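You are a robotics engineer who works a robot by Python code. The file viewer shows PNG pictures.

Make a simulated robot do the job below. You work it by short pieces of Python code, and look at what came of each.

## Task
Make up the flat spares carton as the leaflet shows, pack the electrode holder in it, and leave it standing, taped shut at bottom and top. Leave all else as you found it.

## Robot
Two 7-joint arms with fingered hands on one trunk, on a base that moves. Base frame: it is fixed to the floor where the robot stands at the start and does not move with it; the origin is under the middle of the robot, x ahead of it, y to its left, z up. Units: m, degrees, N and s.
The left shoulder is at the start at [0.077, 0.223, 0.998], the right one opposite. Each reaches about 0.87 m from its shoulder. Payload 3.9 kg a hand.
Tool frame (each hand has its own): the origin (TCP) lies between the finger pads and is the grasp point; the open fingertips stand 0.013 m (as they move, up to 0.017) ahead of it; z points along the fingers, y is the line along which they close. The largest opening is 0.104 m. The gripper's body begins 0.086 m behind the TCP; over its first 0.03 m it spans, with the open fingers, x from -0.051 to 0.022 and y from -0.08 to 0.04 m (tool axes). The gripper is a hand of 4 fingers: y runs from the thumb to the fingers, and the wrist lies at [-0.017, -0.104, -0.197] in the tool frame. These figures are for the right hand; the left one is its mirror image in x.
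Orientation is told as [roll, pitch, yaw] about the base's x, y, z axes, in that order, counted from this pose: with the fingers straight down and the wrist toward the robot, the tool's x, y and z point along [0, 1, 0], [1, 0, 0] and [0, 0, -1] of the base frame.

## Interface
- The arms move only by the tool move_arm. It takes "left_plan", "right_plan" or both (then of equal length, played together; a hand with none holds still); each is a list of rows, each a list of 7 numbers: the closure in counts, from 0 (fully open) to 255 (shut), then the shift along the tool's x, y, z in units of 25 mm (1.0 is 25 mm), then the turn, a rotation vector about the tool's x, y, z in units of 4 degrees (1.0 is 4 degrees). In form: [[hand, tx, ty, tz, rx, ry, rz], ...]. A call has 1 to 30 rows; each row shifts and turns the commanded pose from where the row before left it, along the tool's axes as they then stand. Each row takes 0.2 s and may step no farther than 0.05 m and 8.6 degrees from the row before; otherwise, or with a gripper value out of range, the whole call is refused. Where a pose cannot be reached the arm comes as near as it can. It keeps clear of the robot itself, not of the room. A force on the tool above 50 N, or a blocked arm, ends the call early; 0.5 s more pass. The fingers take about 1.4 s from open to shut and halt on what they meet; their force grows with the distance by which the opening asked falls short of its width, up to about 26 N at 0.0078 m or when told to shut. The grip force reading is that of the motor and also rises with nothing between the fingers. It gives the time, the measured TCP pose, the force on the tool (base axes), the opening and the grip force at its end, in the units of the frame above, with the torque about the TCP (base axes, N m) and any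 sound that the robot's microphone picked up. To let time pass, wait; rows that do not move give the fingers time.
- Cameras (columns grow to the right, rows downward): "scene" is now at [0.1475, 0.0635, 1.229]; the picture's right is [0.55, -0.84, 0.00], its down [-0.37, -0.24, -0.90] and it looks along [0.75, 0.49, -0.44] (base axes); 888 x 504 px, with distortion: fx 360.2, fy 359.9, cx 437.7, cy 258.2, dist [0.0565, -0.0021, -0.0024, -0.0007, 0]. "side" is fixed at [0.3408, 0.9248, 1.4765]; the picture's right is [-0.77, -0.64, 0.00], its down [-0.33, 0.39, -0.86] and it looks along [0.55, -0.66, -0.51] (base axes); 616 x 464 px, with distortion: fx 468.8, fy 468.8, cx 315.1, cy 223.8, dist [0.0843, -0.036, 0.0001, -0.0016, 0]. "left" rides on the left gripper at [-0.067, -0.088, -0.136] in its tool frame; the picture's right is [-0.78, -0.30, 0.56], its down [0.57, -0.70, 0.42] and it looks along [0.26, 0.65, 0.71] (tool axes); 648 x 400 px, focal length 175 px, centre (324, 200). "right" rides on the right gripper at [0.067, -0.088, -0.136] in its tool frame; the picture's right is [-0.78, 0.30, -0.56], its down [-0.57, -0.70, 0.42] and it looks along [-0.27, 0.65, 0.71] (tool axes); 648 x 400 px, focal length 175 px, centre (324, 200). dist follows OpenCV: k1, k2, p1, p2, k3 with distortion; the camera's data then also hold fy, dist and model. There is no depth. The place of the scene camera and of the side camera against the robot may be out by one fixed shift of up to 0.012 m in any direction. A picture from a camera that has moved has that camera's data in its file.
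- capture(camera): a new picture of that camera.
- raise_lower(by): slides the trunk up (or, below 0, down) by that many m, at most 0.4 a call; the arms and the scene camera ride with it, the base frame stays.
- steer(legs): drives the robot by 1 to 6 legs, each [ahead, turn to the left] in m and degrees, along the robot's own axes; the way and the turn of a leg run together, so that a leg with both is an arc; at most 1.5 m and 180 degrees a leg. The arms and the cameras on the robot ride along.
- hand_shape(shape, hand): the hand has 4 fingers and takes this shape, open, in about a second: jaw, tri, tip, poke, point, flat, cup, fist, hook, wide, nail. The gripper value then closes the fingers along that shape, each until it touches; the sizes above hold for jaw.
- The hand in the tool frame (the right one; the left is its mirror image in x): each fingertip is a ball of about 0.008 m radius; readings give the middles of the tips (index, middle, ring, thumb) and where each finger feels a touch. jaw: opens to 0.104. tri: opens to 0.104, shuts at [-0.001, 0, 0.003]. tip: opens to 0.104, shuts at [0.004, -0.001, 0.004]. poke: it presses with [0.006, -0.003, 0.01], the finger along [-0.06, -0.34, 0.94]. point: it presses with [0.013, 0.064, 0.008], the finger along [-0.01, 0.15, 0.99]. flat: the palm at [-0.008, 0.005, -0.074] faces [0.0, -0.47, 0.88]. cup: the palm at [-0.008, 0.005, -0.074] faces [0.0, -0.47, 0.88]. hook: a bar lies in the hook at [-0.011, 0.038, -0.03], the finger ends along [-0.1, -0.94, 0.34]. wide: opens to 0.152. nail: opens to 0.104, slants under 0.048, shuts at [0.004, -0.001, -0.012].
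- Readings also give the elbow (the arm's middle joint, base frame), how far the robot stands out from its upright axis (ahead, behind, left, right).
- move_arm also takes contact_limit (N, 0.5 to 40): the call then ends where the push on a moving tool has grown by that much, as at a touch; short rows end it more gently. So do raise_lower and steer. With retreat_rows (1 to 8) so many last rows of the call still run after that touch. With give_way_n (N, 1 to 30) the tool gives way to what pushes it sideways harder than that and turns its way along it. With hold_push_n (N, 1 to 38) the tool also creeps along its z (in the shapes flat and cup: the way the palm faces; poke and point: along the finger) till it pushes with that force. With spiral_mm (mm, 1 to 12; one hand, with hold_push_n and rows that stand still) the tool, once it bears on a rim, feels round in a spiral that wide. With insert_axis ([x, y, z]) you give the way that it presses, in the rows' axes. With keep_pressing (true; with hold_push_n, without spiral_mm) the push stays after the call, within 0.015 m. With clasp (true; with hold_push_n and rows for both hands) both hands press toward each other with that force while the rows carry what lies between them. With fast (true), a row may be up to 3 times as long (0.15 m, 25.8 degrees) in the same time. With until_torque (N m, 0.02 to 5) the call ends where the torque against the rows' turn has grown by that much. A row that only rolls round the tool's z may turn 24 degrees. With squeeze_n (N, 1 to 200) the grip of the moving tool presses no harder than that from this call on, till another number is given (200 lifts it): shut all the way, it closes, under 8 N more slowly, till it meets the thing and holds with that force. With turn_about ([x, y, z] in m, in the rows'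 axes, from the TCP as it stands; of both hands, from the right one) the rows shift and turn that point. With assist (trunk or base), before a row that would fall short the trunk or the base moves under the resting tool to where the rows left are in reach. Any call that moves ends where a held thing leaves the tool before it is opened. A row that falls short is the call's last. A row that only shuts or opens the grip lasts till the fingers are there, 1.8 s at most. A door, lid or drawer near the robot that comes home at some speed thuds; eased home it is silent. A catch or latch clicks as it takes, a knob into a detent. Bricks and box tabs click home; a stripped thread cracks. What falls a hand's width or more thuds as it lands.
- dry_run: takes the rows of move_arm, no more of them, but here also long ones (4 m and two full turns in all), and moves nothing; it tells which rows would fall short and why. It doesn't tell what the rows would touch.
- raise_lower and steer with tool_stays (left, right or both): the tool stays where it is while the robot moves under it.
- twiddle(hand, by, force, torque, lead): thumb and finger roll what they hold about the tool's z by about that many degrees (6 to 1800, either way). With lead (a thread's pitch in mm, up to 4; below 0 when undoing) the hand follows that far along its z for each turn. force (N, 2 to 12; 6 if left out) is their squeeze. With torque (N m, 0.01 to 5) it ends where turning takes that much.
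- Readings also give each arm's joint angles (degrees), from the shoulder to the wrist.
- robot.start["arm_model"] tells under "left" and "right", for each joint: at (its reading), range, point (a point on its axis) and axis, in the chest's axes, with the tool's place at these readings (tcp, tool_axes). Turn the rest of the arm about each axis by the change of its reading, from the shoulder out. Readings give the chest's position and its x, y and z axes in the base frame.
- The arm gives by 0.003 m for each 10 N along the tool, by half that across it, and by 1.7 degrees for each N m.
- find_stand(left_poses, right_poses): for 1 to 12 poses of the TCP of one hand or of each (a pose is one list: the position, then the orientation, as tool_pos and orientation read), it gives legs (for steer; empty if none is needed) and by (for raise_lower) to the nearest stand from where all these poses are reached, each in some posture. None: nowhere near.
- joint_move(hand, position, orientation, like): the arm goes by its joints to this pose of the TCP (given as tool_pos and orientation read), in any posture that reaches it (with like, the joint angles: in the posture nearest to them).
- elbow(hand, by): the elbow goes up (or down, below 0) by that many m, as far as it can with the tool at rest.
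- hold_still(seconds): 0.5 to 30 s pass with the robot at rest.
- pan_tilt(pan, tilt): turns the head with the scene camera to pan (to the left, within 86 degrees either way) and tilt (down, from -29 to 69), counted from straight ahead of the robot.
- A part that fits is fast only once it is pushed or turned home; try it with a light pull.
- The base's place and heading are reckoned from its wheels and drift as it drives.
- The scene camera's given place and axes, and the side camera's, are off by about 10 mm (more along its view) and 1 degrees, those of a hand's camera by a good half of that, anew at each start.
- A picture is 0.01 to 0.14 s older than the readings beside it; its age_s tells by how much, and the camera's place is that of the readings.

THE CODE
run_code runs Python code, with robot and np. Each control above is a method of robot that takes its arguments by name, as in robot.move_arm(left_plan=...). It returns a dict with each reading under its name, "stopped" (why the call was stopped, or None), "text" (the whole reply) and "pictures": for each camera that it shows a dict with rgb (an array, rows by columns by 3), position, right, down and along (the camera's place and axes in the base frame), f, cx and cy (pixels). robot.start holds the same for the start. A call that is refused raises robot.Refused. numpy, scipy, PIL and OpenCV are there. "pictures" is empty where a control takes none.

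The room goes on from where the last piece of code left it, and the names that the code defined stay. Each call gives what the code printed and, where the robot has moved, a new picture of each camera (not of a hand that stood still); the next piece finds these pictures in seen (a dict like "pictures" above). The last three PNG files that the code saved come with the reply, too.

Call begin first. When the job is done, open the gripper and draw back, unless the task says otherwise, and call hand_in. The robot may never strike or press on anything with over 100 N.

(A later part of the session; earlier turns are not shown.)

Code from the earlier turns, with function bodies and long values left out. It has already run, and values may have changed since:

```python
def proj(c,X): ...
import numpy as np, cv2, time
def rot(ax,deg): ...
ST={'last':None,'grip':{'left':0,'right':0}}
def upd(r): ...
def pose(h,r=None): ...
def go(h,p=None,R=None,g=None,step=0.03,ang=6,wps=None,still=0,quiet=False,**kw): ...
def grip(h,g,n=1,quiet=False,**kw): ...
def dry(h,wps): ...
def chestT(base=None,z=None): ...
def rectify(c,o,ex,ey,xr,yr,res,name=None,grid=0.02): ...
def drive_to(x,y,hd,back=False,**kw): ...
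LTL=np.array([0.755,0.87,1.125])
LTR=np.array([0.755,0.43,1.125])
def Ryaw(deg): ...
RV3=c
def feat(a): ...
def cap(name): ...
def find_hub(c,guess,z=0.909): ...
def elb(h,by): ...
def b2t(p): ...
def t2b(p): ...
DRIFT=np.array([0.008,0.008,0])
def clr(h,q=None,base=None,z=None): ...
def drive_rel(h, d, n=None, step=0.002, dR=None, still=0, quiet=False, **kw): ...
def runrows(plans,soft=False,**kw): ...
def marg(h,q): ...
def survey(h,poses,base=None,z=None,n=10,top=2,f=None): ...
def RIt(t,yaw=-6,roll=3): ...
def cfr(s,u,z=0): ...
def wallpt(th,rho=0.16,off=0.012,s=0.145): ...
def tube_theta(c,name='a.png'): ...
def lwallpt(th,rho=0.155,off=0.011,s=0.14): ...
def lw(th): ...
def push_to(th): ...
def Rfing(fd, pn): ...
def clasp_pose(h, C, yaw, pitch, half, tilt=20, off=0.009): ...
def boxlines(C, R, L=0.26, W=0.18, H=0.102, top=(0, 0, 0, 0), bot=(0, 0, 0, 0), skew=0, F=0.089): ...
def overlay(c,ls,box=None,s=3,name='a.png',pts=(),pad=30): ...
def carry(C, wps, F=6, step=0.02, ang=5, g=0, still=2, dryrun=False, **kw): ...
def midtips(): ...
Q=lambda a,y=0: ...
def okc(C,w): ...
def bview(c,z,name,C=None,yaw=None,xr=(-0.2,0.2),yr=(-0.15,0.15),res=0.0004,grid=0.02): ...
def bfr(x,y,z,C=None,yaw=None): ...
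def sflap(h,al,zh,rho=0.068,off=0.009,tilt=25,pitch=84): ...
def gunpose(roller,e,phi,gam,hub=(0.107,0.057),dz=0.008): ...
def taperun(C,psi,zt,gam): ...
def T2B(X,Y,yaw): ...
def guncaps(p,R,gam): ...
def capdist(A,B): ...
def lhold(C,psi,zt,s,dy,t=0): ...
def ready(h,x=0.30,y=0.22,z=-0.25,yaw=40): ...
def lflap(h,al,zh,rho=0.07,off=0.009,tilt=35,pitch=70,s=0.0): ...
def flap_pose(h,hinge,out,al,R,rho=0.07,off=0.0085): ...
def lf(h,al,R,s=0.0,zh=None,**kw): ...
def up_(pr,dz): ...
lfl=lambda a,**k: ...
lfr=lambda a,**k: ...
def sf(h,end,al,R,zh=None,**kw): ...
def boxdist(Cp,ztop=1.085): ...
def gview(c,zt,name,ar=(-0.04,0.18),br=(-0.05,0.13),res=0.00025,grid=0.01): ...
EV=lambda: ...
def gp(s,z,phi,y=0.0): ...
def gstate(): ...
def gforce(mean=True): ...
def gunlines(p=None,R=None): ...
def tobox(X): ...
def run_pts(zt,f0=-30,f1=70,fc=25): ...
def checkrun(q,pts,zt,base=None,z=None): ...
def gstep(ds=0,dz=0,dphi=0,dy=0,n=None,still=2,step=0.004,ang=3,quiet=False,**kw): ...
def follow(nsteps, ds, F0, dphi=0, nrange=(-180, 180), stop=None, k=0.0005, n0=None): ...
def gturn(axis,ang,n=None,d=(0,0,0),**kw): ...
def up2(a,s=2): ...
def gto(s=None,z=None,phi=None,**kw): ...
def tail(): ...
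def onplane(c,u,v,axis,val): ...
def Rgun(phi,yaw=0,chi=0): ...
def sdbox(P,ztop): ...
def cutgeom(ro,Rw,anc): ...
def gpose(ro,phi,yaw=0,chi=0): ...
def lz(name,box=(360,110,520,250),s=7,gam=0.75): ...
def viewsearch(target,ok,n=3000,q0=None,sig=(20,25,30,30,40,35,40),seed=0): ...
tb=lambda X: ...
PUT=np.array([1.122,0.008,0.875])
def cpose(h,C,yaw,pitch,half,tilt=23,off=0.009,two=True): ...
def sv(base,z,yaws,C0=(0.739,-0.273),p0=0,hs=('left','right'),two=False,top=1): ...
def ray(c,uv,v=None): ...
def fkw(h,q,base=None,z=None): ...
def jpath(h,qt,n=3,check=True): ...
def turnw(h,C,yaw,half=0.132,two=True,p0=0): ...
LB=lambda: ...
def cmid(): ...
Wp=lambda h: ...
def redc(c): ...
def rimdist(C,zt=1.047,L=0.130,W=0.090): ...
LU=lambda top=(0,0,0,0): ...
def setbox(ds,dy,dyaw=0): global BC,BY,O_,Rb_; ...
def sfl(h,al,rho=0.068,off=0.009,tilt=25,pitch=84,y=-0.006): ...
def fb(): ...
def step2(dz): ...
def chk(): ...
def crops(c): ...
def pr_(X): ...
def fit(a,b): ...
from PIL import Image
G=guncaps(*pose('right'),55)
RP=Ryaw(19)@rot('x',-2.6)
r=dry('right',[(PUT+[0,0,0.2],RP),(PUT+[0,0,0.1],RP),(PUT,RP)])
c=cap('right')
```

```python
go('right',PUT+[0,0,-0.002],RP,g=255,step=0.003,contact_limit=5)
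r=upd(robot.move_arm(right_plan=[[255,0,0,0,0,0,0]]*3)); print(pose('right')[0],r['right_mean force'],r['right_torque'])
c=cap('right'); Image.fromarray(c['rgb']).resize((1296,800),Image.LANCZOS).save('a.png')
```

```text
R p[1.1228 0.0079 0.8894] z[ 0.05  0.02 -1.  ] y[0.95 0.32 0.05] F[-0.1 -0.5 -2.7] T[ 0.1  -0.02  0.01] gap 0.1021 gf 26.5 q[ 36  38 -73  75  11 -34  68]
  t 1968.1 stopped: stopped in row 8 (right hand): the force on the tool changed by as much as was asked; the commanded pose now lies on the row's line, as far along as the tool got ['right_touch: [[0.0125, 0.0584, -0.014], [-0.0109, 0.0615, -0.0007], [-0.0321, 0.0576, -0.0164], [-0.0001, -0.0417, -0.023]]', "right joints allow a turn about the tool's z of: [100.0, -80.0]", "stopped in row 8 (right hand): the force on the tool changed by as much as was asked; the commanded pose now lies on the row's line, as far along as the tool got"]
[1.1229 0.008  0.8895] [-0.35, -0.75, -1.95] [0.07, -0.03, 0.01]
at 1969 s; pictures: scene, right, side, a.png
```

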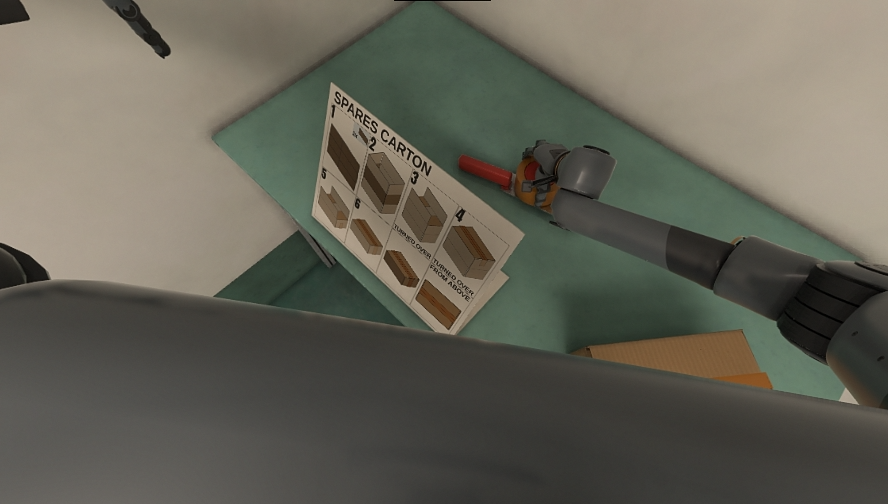

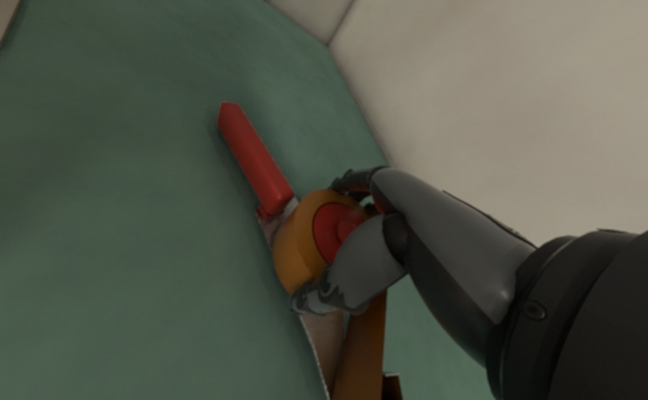

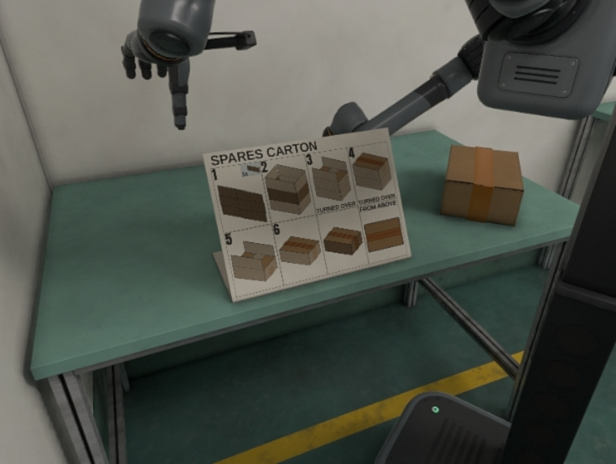

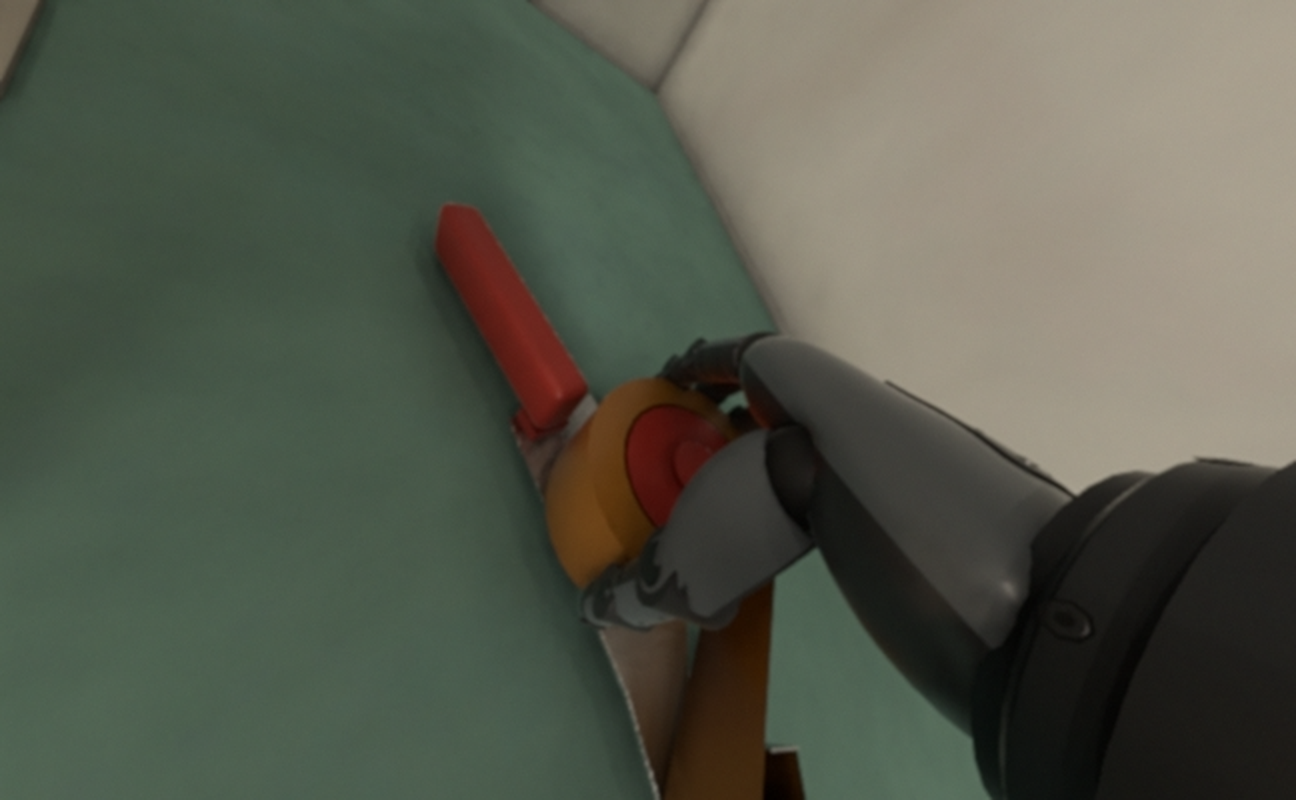

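```python
for i in range(4):
    r=upd(robot.move_arm(right_plan=[[255,0,0,0.07,0,0,0]]+[[255,0,0,0,0,0,0]]*2)); print(pose('right')[0],r['right_mean force'],r['right_torque'])
    if r['right_mean force'][2]>1.5: break
grip('right',0,n=2)
print(ST['last']['right_finger_gap'],ST['last'].get('right_touch'))
c=cap('right'); Image.fromarray(c['rgb']).resize((1296,800),Image.LANCZOS).save('a.png')
```

```text
[1.1214 0.0075 0.8892] [-0.08, -0.67, -1.25] [0.17, -0.1, -0.04]
[1.1229 0.0069 0.8872] [-0.18, -2.65, 1.24] [0.22, -0.16, -0.1]
[1.123  0.007  0.8866] [-1.63, -3.61, 3.77] [0.29, -0.23, -0.05]
R p[1.123  0.0072 0.8865] z[ 0.05  0.01 -1.  ] y[0.94 0.33 0.05] F[-0.3 -0.3 -0.9] T[-0.01 -0.05  0.02] gap 0.1517 gf 0.0 q[ 36  37 -73  75  11 -34  67]
  t 1976.4 stopped: None ['left_mean force: [0.0, 0.02, 0.0]', 'right_mean force: [-0.32, -0.16, -0.48]', "right joints allow a turn about the tool's z of: [100.0, -80.0]"]
0.1517 [[0.0123, 0.0583, -0.0154], [-0.011, 0.0613, -0.0026], [-0.0332, 0.058, -0.0167], [0.0005, -0.0422, -0.0238]]
at 1976 s; pictures: scene, right, side, a.png
```

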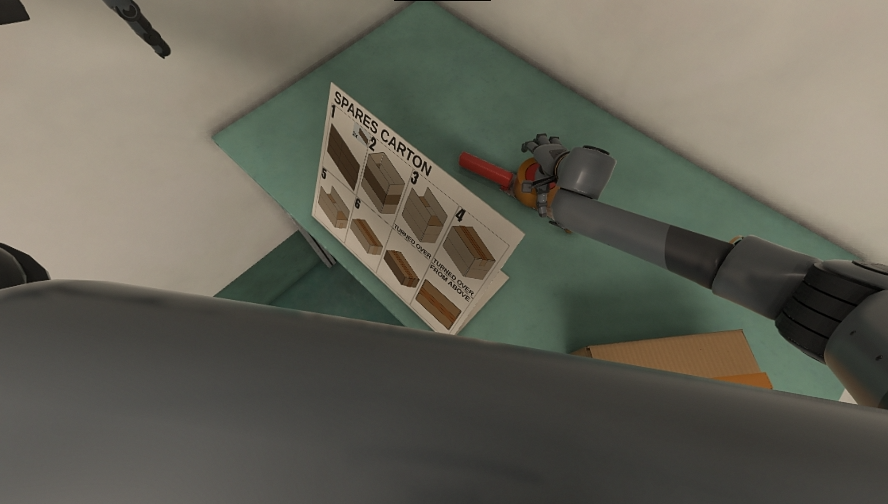

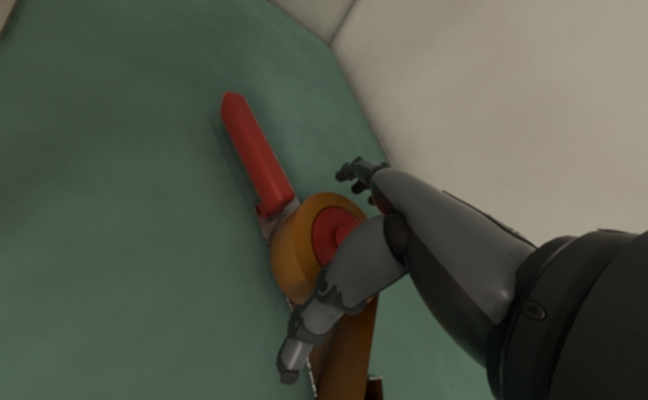

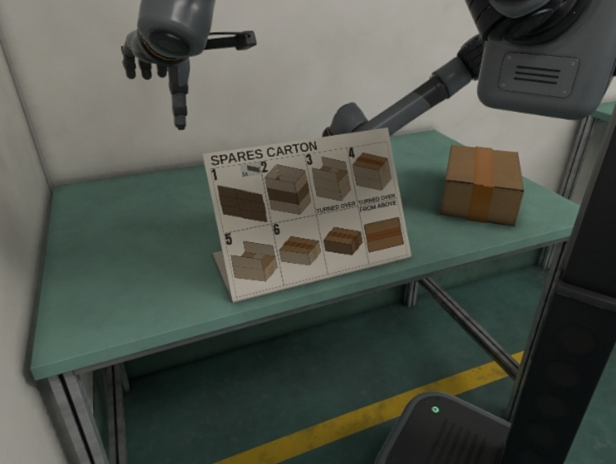

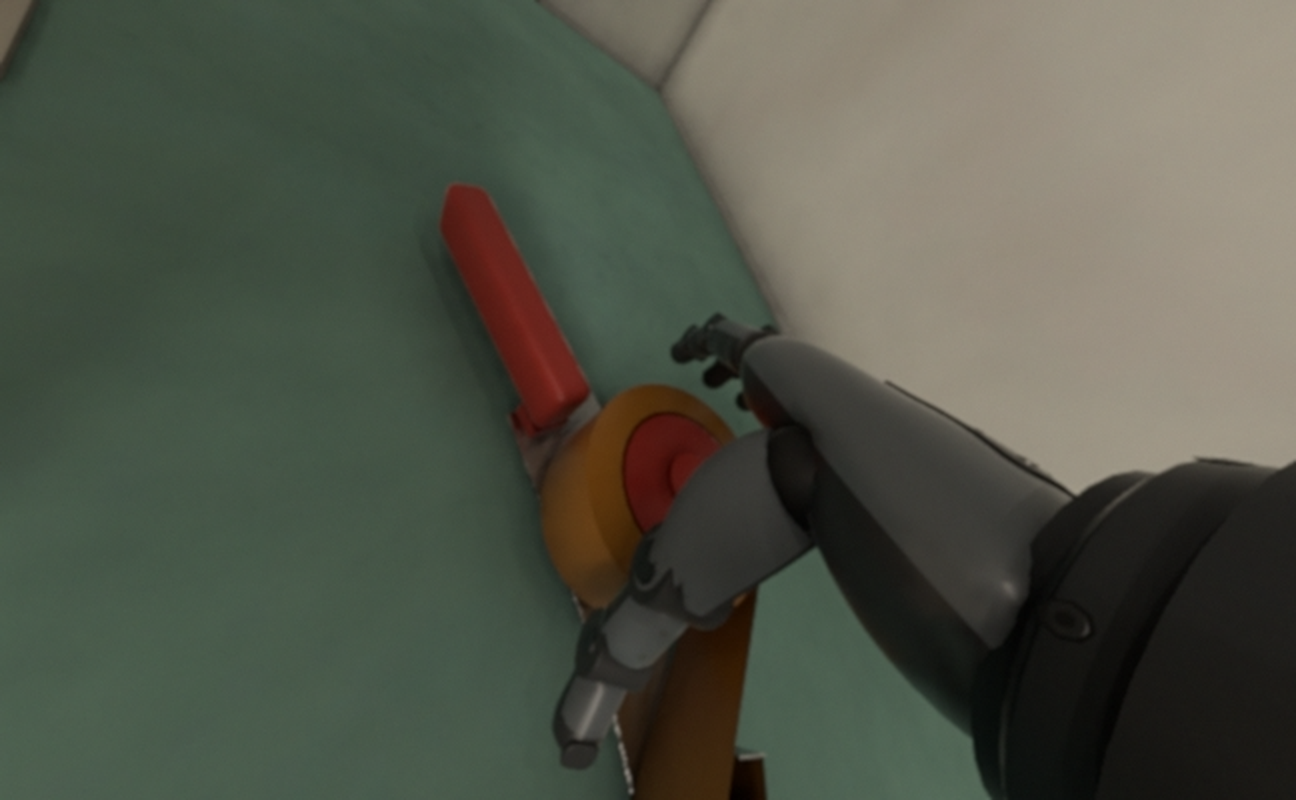

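```python
p,R=pose('right')
go('right',p+[0,0,0.13],R,g=0,step=0.012,still=2,contact_limit=6); print(clr('right'))
c=cap('right'); print(find_hub(c,[1.114,0.005]))
h=find_hub(c,[1.114,0.005])[0]; print('bench',b2t(np.r_[h,0.9]))
Image.fromarray(c['rgb']).resize((1296,800),Image.LANCZOS).save('a.png')
ex=t2b(np.array([1.,0,0]))-t2b(np.zeros(3)); ey=t2b(np.array([0,1.,0]))-t2b(np.zeros(3))
im=rectify(c,t2b(np.array([0.99,0.53,0.895])),-ey,ex,(-0.3,0.2),(-0.25,0.15),0.0005,'b.png',grid=0.05)
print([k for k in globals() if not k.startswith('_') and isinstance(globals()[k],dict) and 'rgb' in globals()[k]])
```

```text
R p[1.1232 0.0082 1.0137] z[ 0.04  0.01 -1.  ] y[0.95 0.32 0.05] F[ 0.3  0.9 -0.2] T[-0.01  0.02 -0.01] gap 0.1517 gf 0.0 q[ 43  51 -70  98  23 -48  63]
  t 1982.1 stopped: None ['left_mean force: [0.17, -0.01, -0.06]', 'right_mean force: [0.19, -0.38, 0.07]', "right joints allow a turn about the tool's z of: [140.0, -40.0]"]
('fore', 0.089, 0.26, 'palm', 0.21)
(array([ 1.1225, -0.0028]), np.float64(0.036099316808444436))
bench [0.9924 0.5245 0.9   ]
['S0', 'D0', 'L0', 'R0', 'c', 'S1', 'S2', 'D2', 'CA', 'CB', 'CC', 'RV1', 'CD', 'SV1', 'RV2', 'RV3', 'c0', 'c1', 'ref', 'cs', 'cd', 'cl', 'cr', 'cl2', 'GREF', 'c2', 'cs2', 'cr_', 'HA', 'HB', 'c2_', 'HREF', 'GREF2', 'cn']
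at 1982 s; pictures: scene, right, side, a.png, b.png
```

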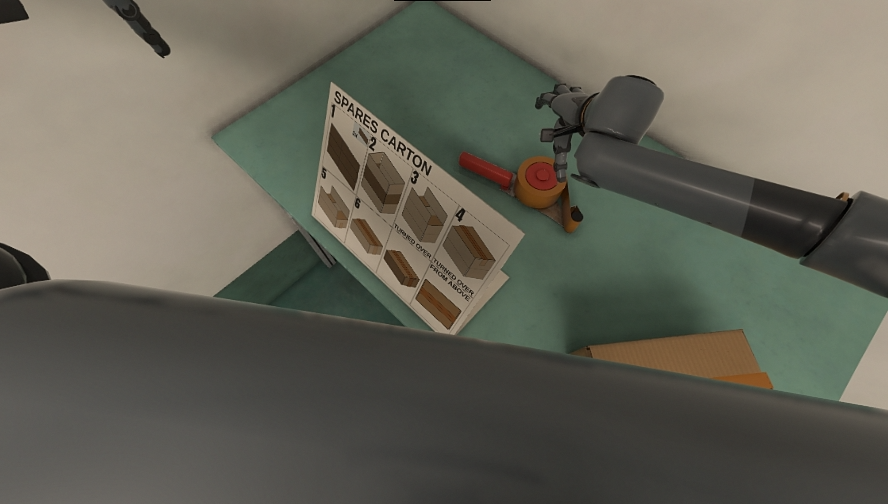

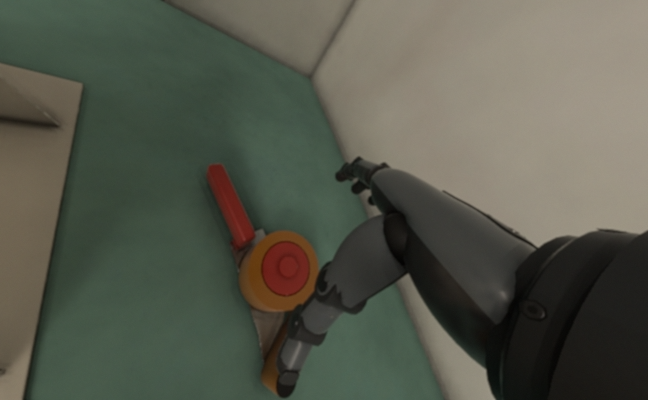

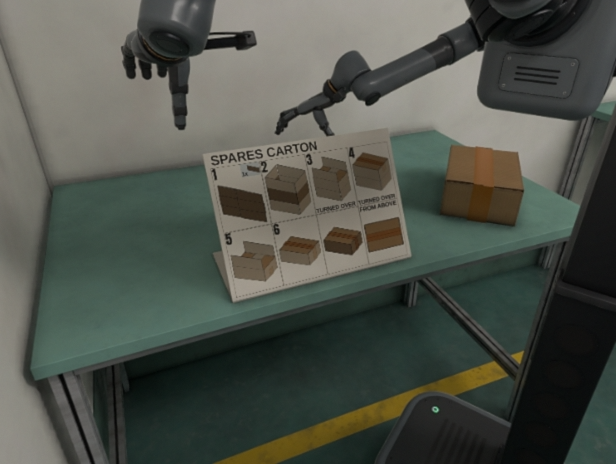

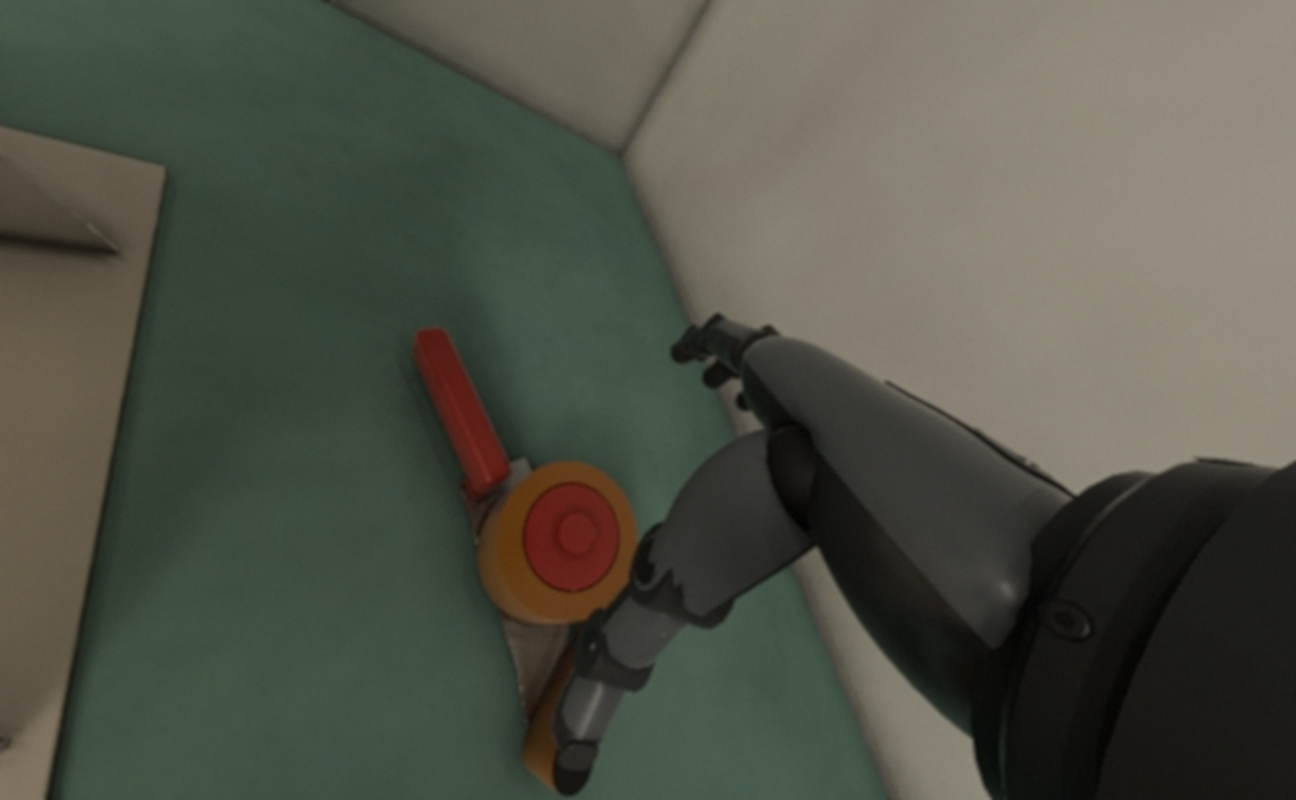

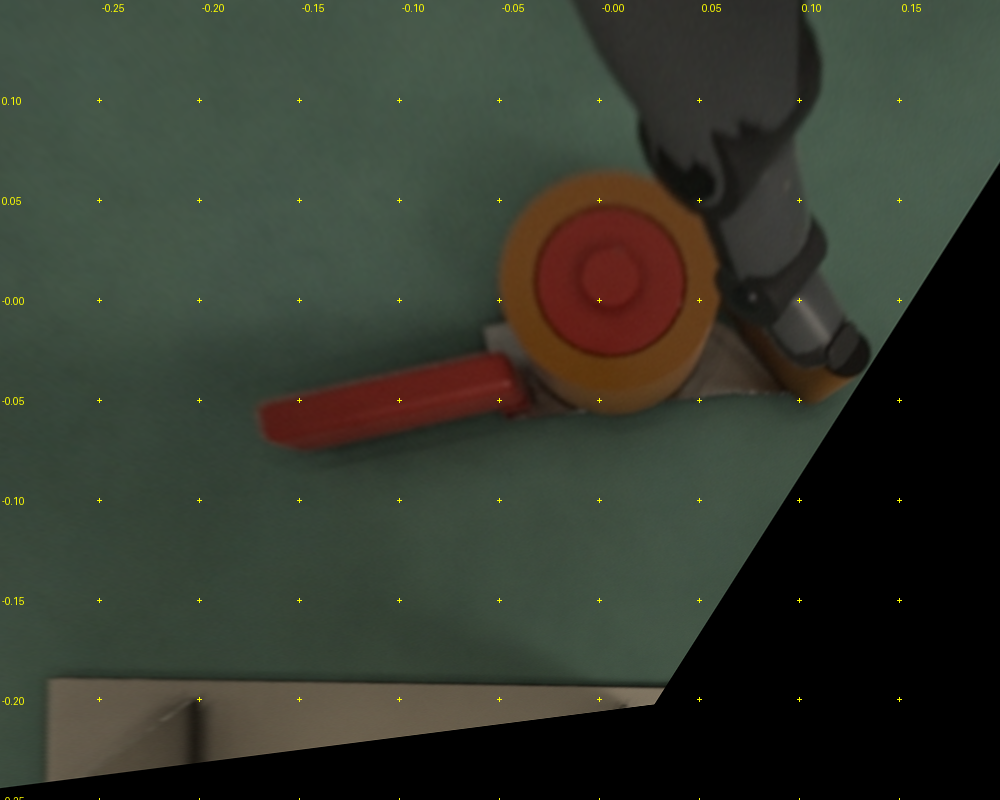

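```python
cnow=c
ims=[]
names=['S0','S1','S2','CA','CB','CC','RV1','CD','SV1','RV2','RV3']
W=Image.new('RGB',(4*444,3*260))
from PIL import ImageDraw
for i,n in enumerate(names):
    im=Image.fromarray(globals()[n]['rgb']).resize((444,260)); ImageDraw.Draw(im).text((4,4),n,fill='yellow'); W.paste(im,((i%4)*444,(i//4)*260))
W.save('a.png')
```

```text
at 1982 s; pictures: a.png
```

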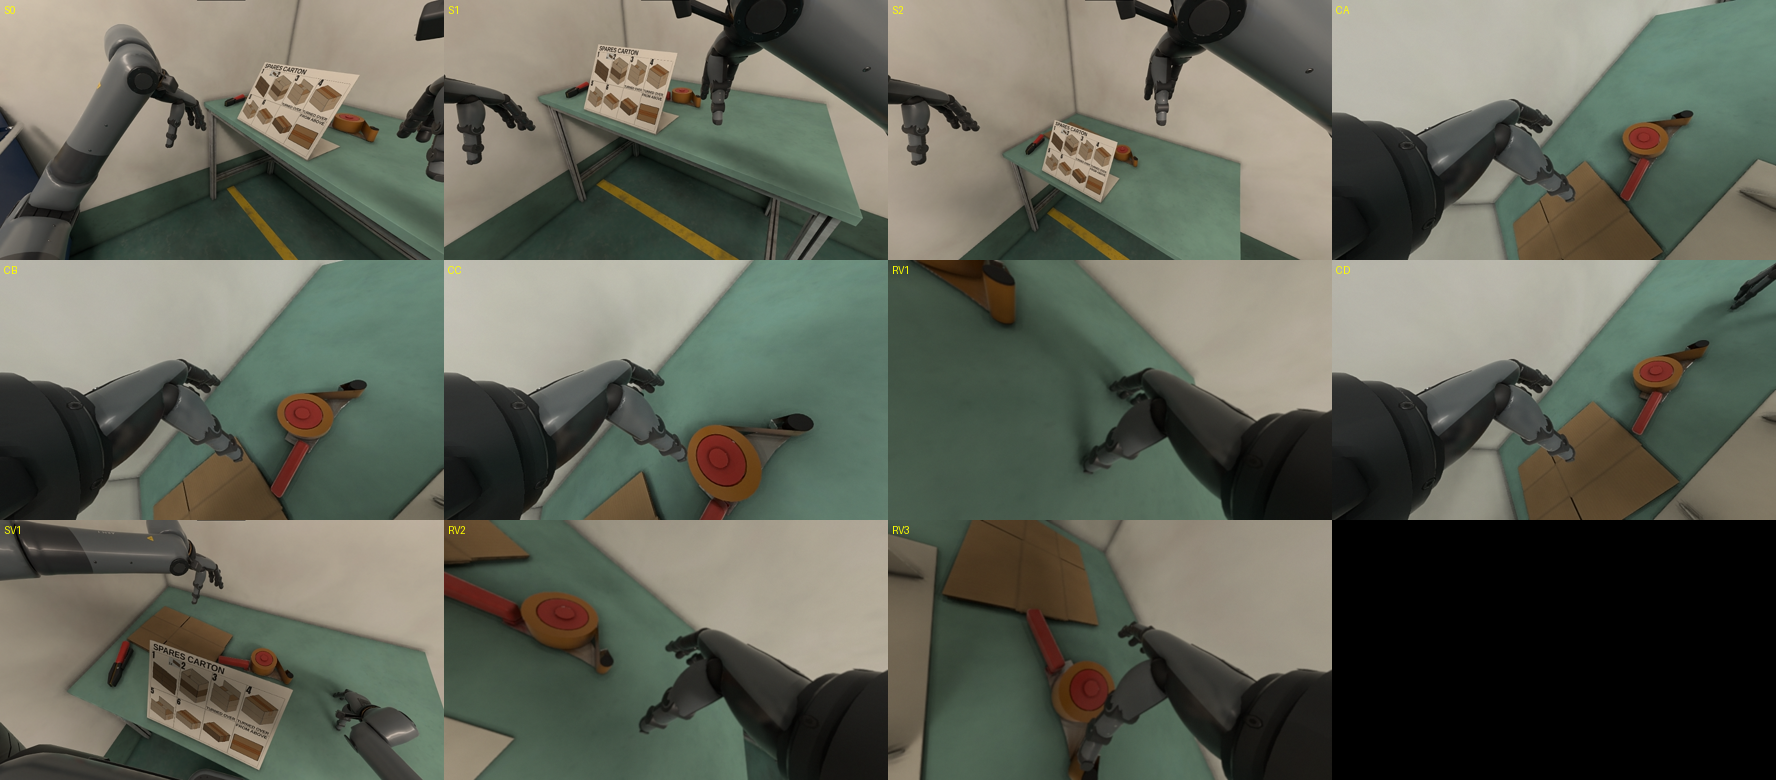

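```python
out=[]
for cc in (RV3,cnow):
    im=rectify(cc,t2b(np.array([0.99,0.53,0.88])),-ey,ex,(-0.35,0.15),(-0.25,0.15),0.0005,None,grid=0.05); out.append(im)
W=Image.new('RGB',(1000,1600)); W.paste(out[0],(0,0)); W.paste(out[1],(0,800)); W.save('a.png')
print(b2t(np.r_[find_hub(RV3,[1.122,0.003])[0],0.9]))
```

```text
Traceback (most recent call last):
  File "code303", line 6, in <module>
    print(b2t(np.r_[find_hub(RV3,[1.122,0.003])[0],0.9]))
                    ~~~~~~~~^^^^^^^^^^^^^^^^^^^
  File "code50", line 5, in find_hub
    n,lab,st,ce=cv2.connectedComponentsWithStats(m); k=1+np.argmin(np.linalg.norm(ce[1:]-160,axis=1)+1e3*(st[1:,4]<3000))
                                                         ~~~~~~~~~^^^^^^^^^^^^^^^^^^^^^^^^^^^^^^^^^^^^^^^^^^^^^^^^^^^^^^^
ValueError: attempt to get argmin of an empty sequence
at 1982 s; pictures: a.png
```

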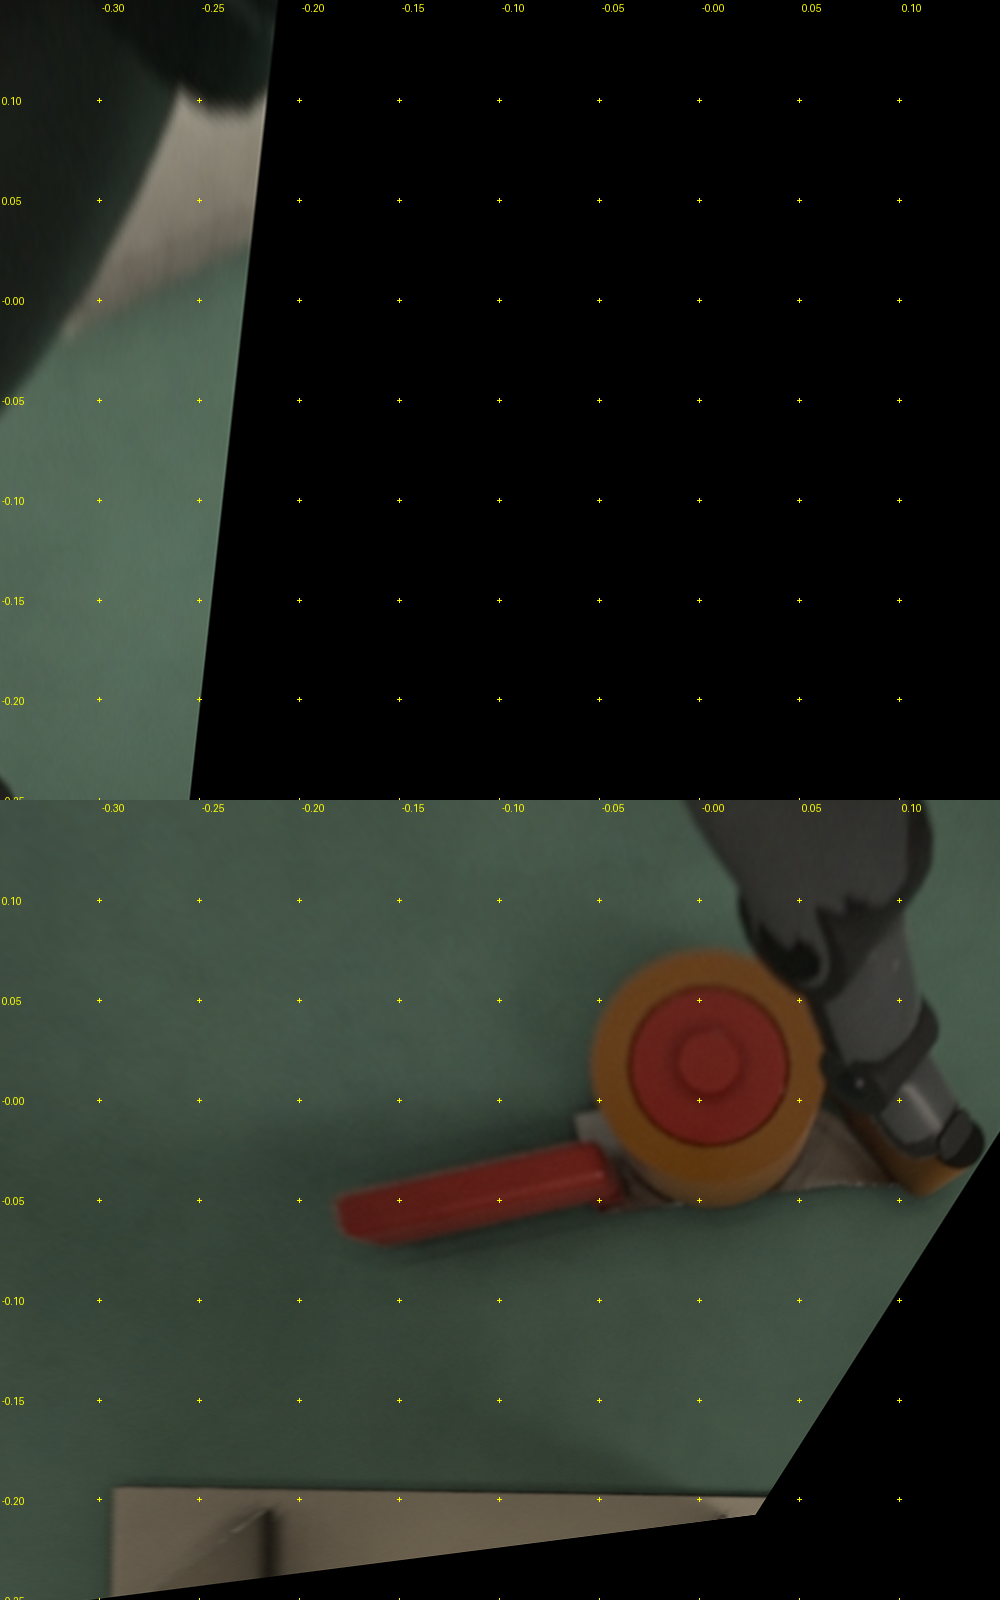

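```python
print(RV3['position'],cnow['position'],b2t(np.array(cnow['position'])))
out=[rectify(RV3,np.array([0.99,0.53,0.88]),[0,-1,0],[1,0,0],(-0.35,0.15),(-0.25,0.15),0.0005,None,grid=0.05),out[1]]
W=Image.new('RGB',(1000,1600)); W.paste(out[0],(0,0)); W.paste(out[1],(0,800)); W.save('a.png')
```

```text
[0.8751 0.5184 1.103 ] [1.0127 0.0419 1.1461] [0.8745 0.5124 1.1461]
at 1982 s; pictures: a.png
```

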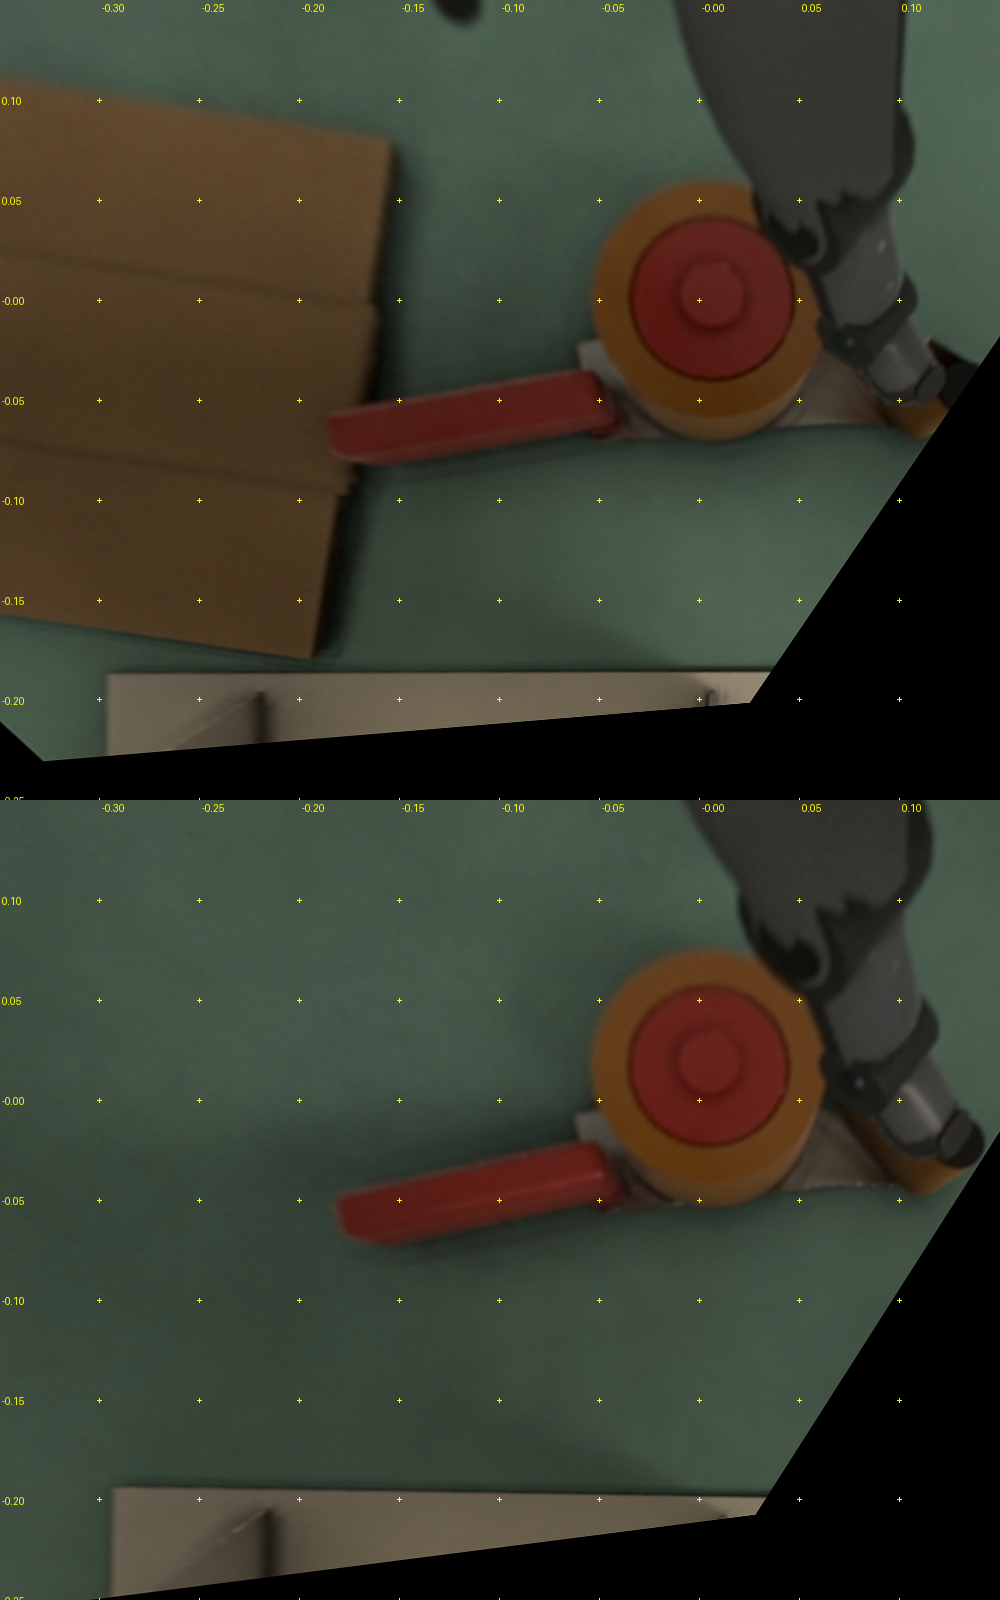

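```python
G0=np.array([1.130,0.000,0.877])
go('right',G0+[0,0,0.06],RP,g=0,step=0.012,contact_limit=5)
go('right',G0,RP,g=0,step=0.006,contact_limit=5,still=1)
c=cap('right'); Image.fromarray(c['rgb']).resize((1296,800),Image.LANCZOS).save('a.png'); print(clr('right'))
```

```text
R p[ 1.1284 -0.0011  0.9354] z[ 0.04  0.01 -1.  ] y[0.95 0.32 0.05] F[0.2 1.  0. ] T[ 0.02  0.04 -0.01] gap 0.1517 gf 0.0 q[ 39  44 -72  85  17 -39  65]
  t 1985.6 stopped: None ["right joints allow a turn about the tool's z of: [120.0, -30.0]"]
R p[1.1307 0.0002 0.8777] z[ 0.04  0.01 -1.  ] y[0.95 0.32 0.05] F[-0.5 -1.   0.4] T[ 0.    0.01 -0.02] gap 0.1517 gf 0.1 q[ 36  36 -72  71  12 -32  65]
  t 1988.6 stopped: None ["right joints allow a turn about the tool's z of: [90.0, -70.0]"]
('fore', 0.104, 0.25, 'palm', 0.076)
at 1989 s; pictures: scene, right, side, a.png
```

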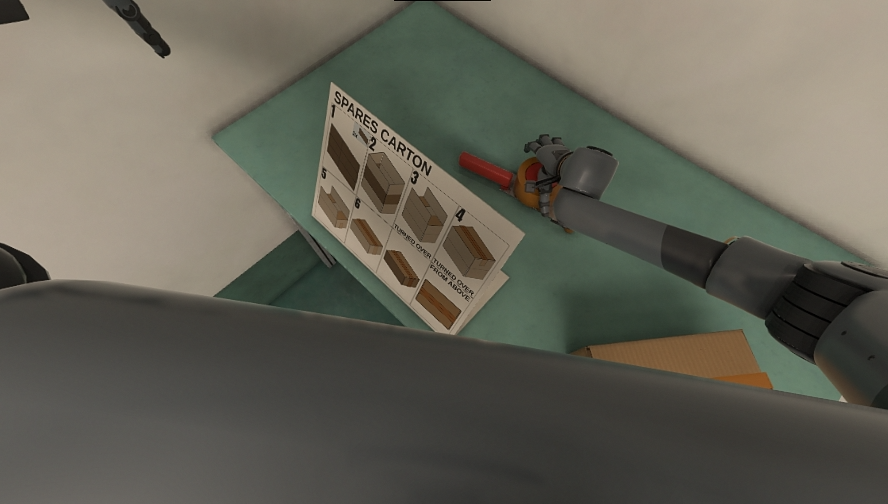

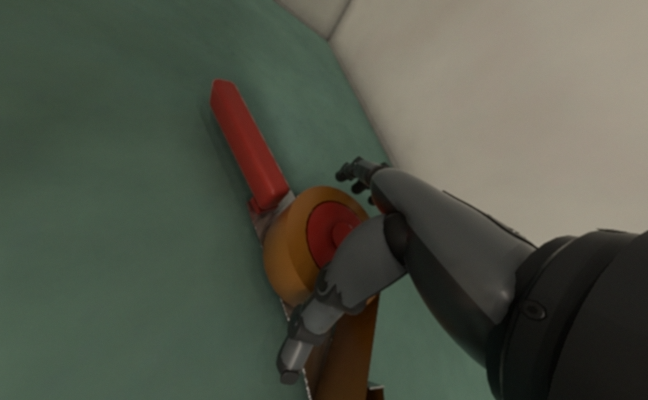

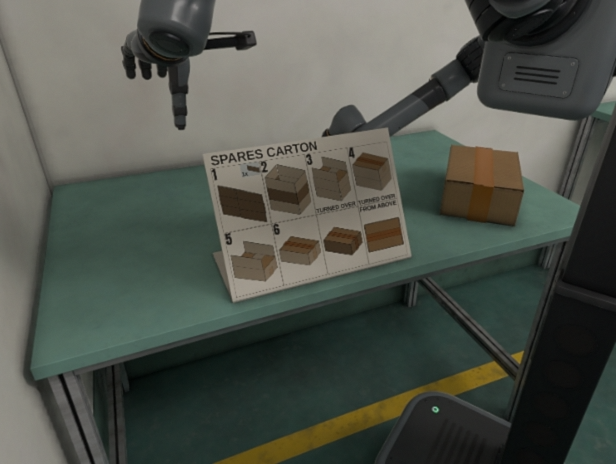

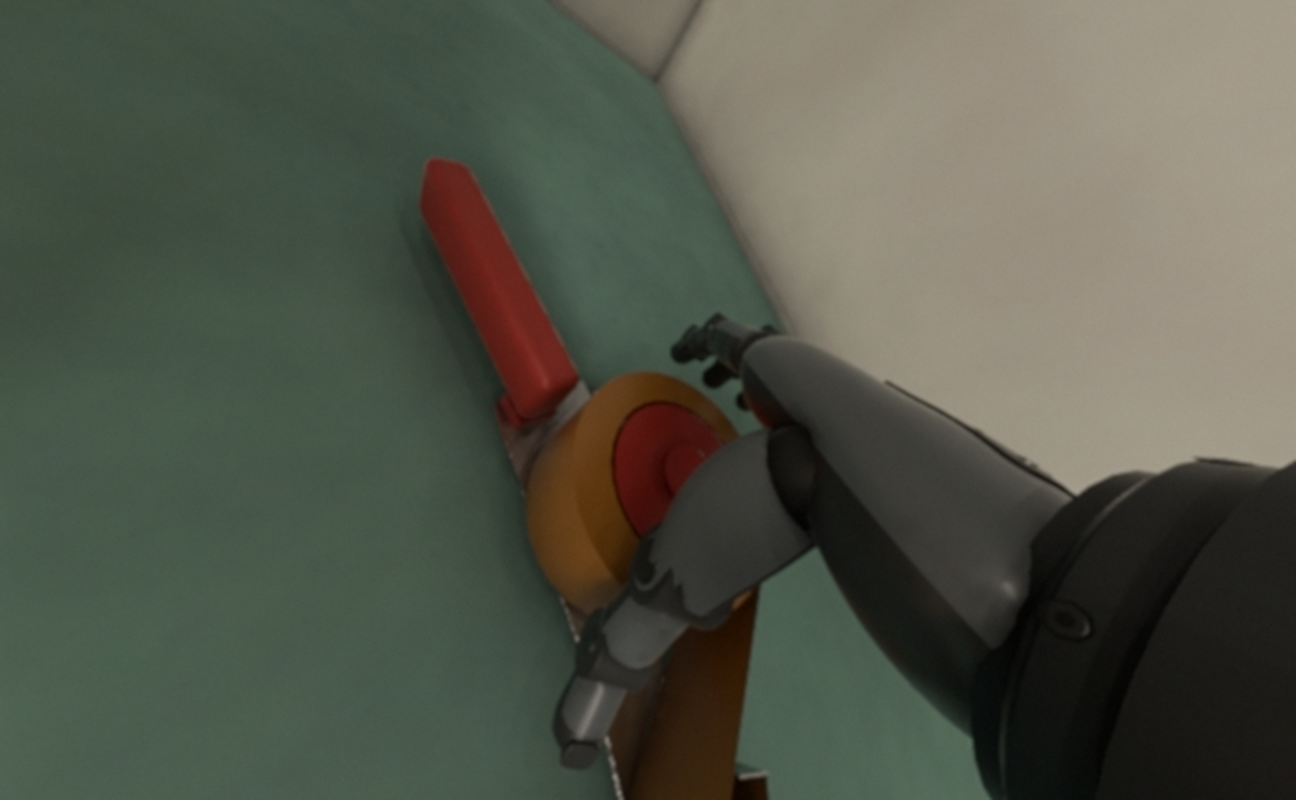

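```python
grip('right',255,n=2)
r=ST['last']; print(r['right_finger_gap'],r.get('right_touch'))
assert 0.095<r['right_finger_gap']<0.112
go('right',G0+[0,0,0.010],RP,g=255,step=0.004,still=2)
G1=np.array([1.099,0.0235,0.877]); RP1=Ryaw(15)@rot('x',-2.6)
go('right',G1+[0,0,0.010],RP1,g=255,step=0.006,ang=2,contact_limit=6); print(clr('right'))
go('right',G1+[0,0,-0.003],RP1,g=255,step=0.002,contact_limit=5)
r=upd(robot.move_arm(right_plan=[[255,0,0,0,0,0,0]]*3)); print(pose('right')[0],r['right_mean force'],r['right_torque'])
```

```text
R p[1.133  0.0018 0.8785] z[ 0.04  0.01 -1.  ] y[0.95 0.32 0.05] F[1.3 0.9 0.5] T[-0.01  0.01  0.04] gap 0.1296 gf 19.0 q[ 36  36 -72  71  12 -32  65]
  t 1990.5 stopped: None ['left_mean force: [0.19, 0.07, -0.13]', 'right_mean force: [0.26, 0.12, 0.22]', 'right_touch: [-, [-0.01, 0.0523, 0.0034], -, [0.0025, -0.0511, -0.0279]]', "right joints allow a turn about the tool's z of: [90.0, -70.0]"]
0.1296 [None, [-0.01, 0.0523, 0.0034], None, [0.0025, -0.0511, -0.0279]]
Traceback (most recent call last):
  File "code306", line 4, in <module>
    assert 0.095<r['right_finger_gap']<0.112
           ^^^^^^^^^^^^^^^^^^^^^^^^^^^^^^^^^
AssertionError
at 1990 s; pictures: scene, right, side
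```

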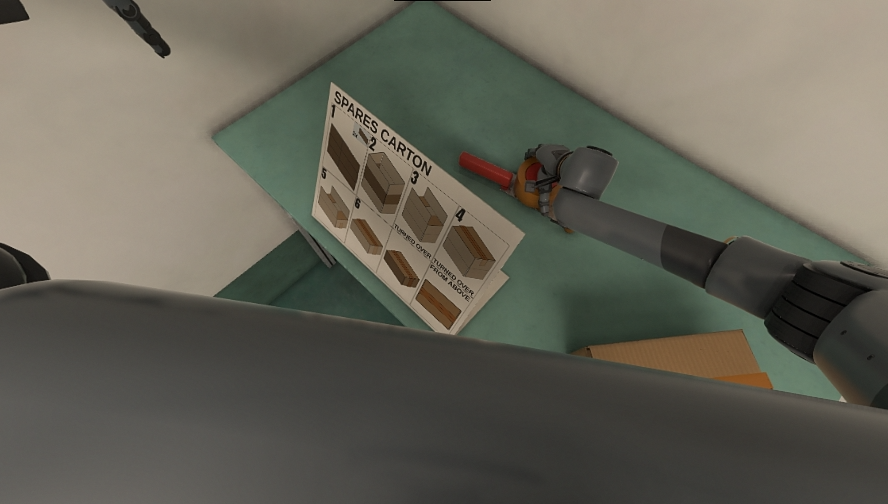

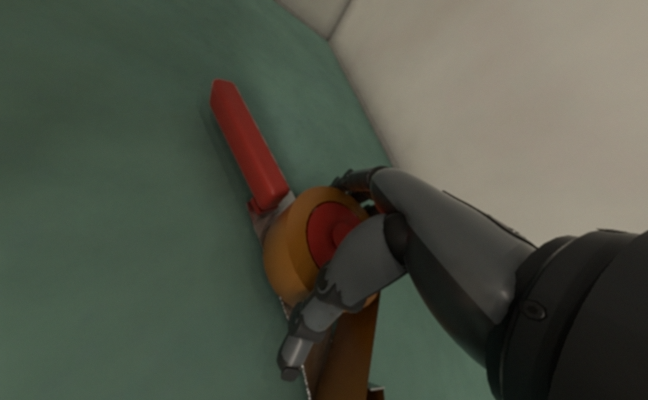

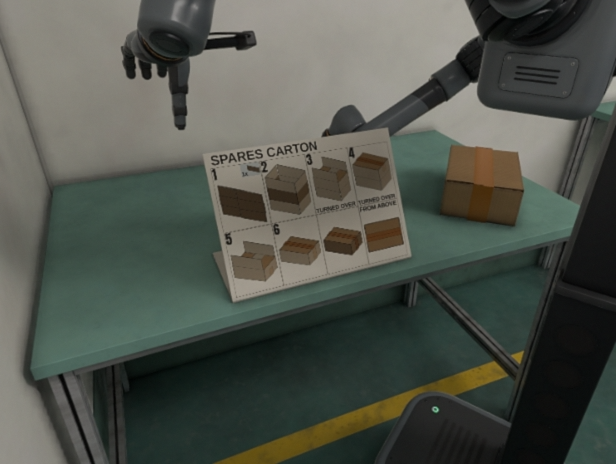

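```python
grip('right',0,n=2)
G0b=G0+RP@np.array([0.004,-0.010,0])+[0,0,0.004]
go('right',G0b,RP,g=0,step=0.004,still=1,contact_limit=5)
grip('right',255,n=3)
r=ST['last']; print(r['right_finger_gap'],r.get('right_touch'))
c=cap('right'); Image.fromarray(c['rgb']).resize((1296,800),Image.LANCZOS).save('a.png')
```

```text
R p[1.1326 0.0016 0.8785] z[ 0.04  0.01 -1.  ] y[0.95 0.32 0.05] F[ 0.1 -0.4  0.1] T[0.   0.03 0.  ] gap 0.1516 gf 0.0 q[ 36  36 -72  71  12 -32  65]
  t 1992.0 stopped: None ['left_mean force: [-0.15, -0.38, 0.03]', 'right_mean force: [0.35, -0.16, 0.36]', "right joints allow a turn about the tool's z of: [90.0, -70.0]"]
R p[1.1177 0.0008 0.8813] z[ 0.04  0.02 -1.  ] y[0.94 0.33 0.05] F[-0.4  0.   0.3] T[0.04 0.03 0.02] gap 0.1515 gf 0.2 q[ 34  37 -71  75  10 -33  66]
  t 1993.2 stopped: None ["right joints allow a turn about the tool's z of: [100.0, -70.0]"]
R p[1.1182 0.0018 0.8832] z[ 0.05  0.02 -1.  ] y[0.94 0.33 0.05] F[-0.1 -0.6  2.6] T[ 0.04 -0.05  0.  ] gap 0.1202 gf 26.2 q[ 34  38 -71  75  10 -33  66]
  t 1999.1 stopped: None ['left_mean force: [-0.07, 0.14, 0.01]', 'right_mean force: [1.25, 0.26, 1.13]', 'right_touch: [[0.0117, 0.0622, -0.0193], [-0.0103, 0.0654, -0.0019], [-0.0323, 0.061, -0.0185], [0.0005, -0.039, -0.0237]]', "right joints allow a turn about the tool's z of: [100.0, -70.0]"]
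0.1202 [[0.0117, 0.0622, -0.0193], [-0.0103, 0.0654, -0.0019], [-0.0323, 0.061, -0.0185], [0.0005, -0.039, -0.0237]]
at 1999 s; pictures: scene, right, side, a.png
```

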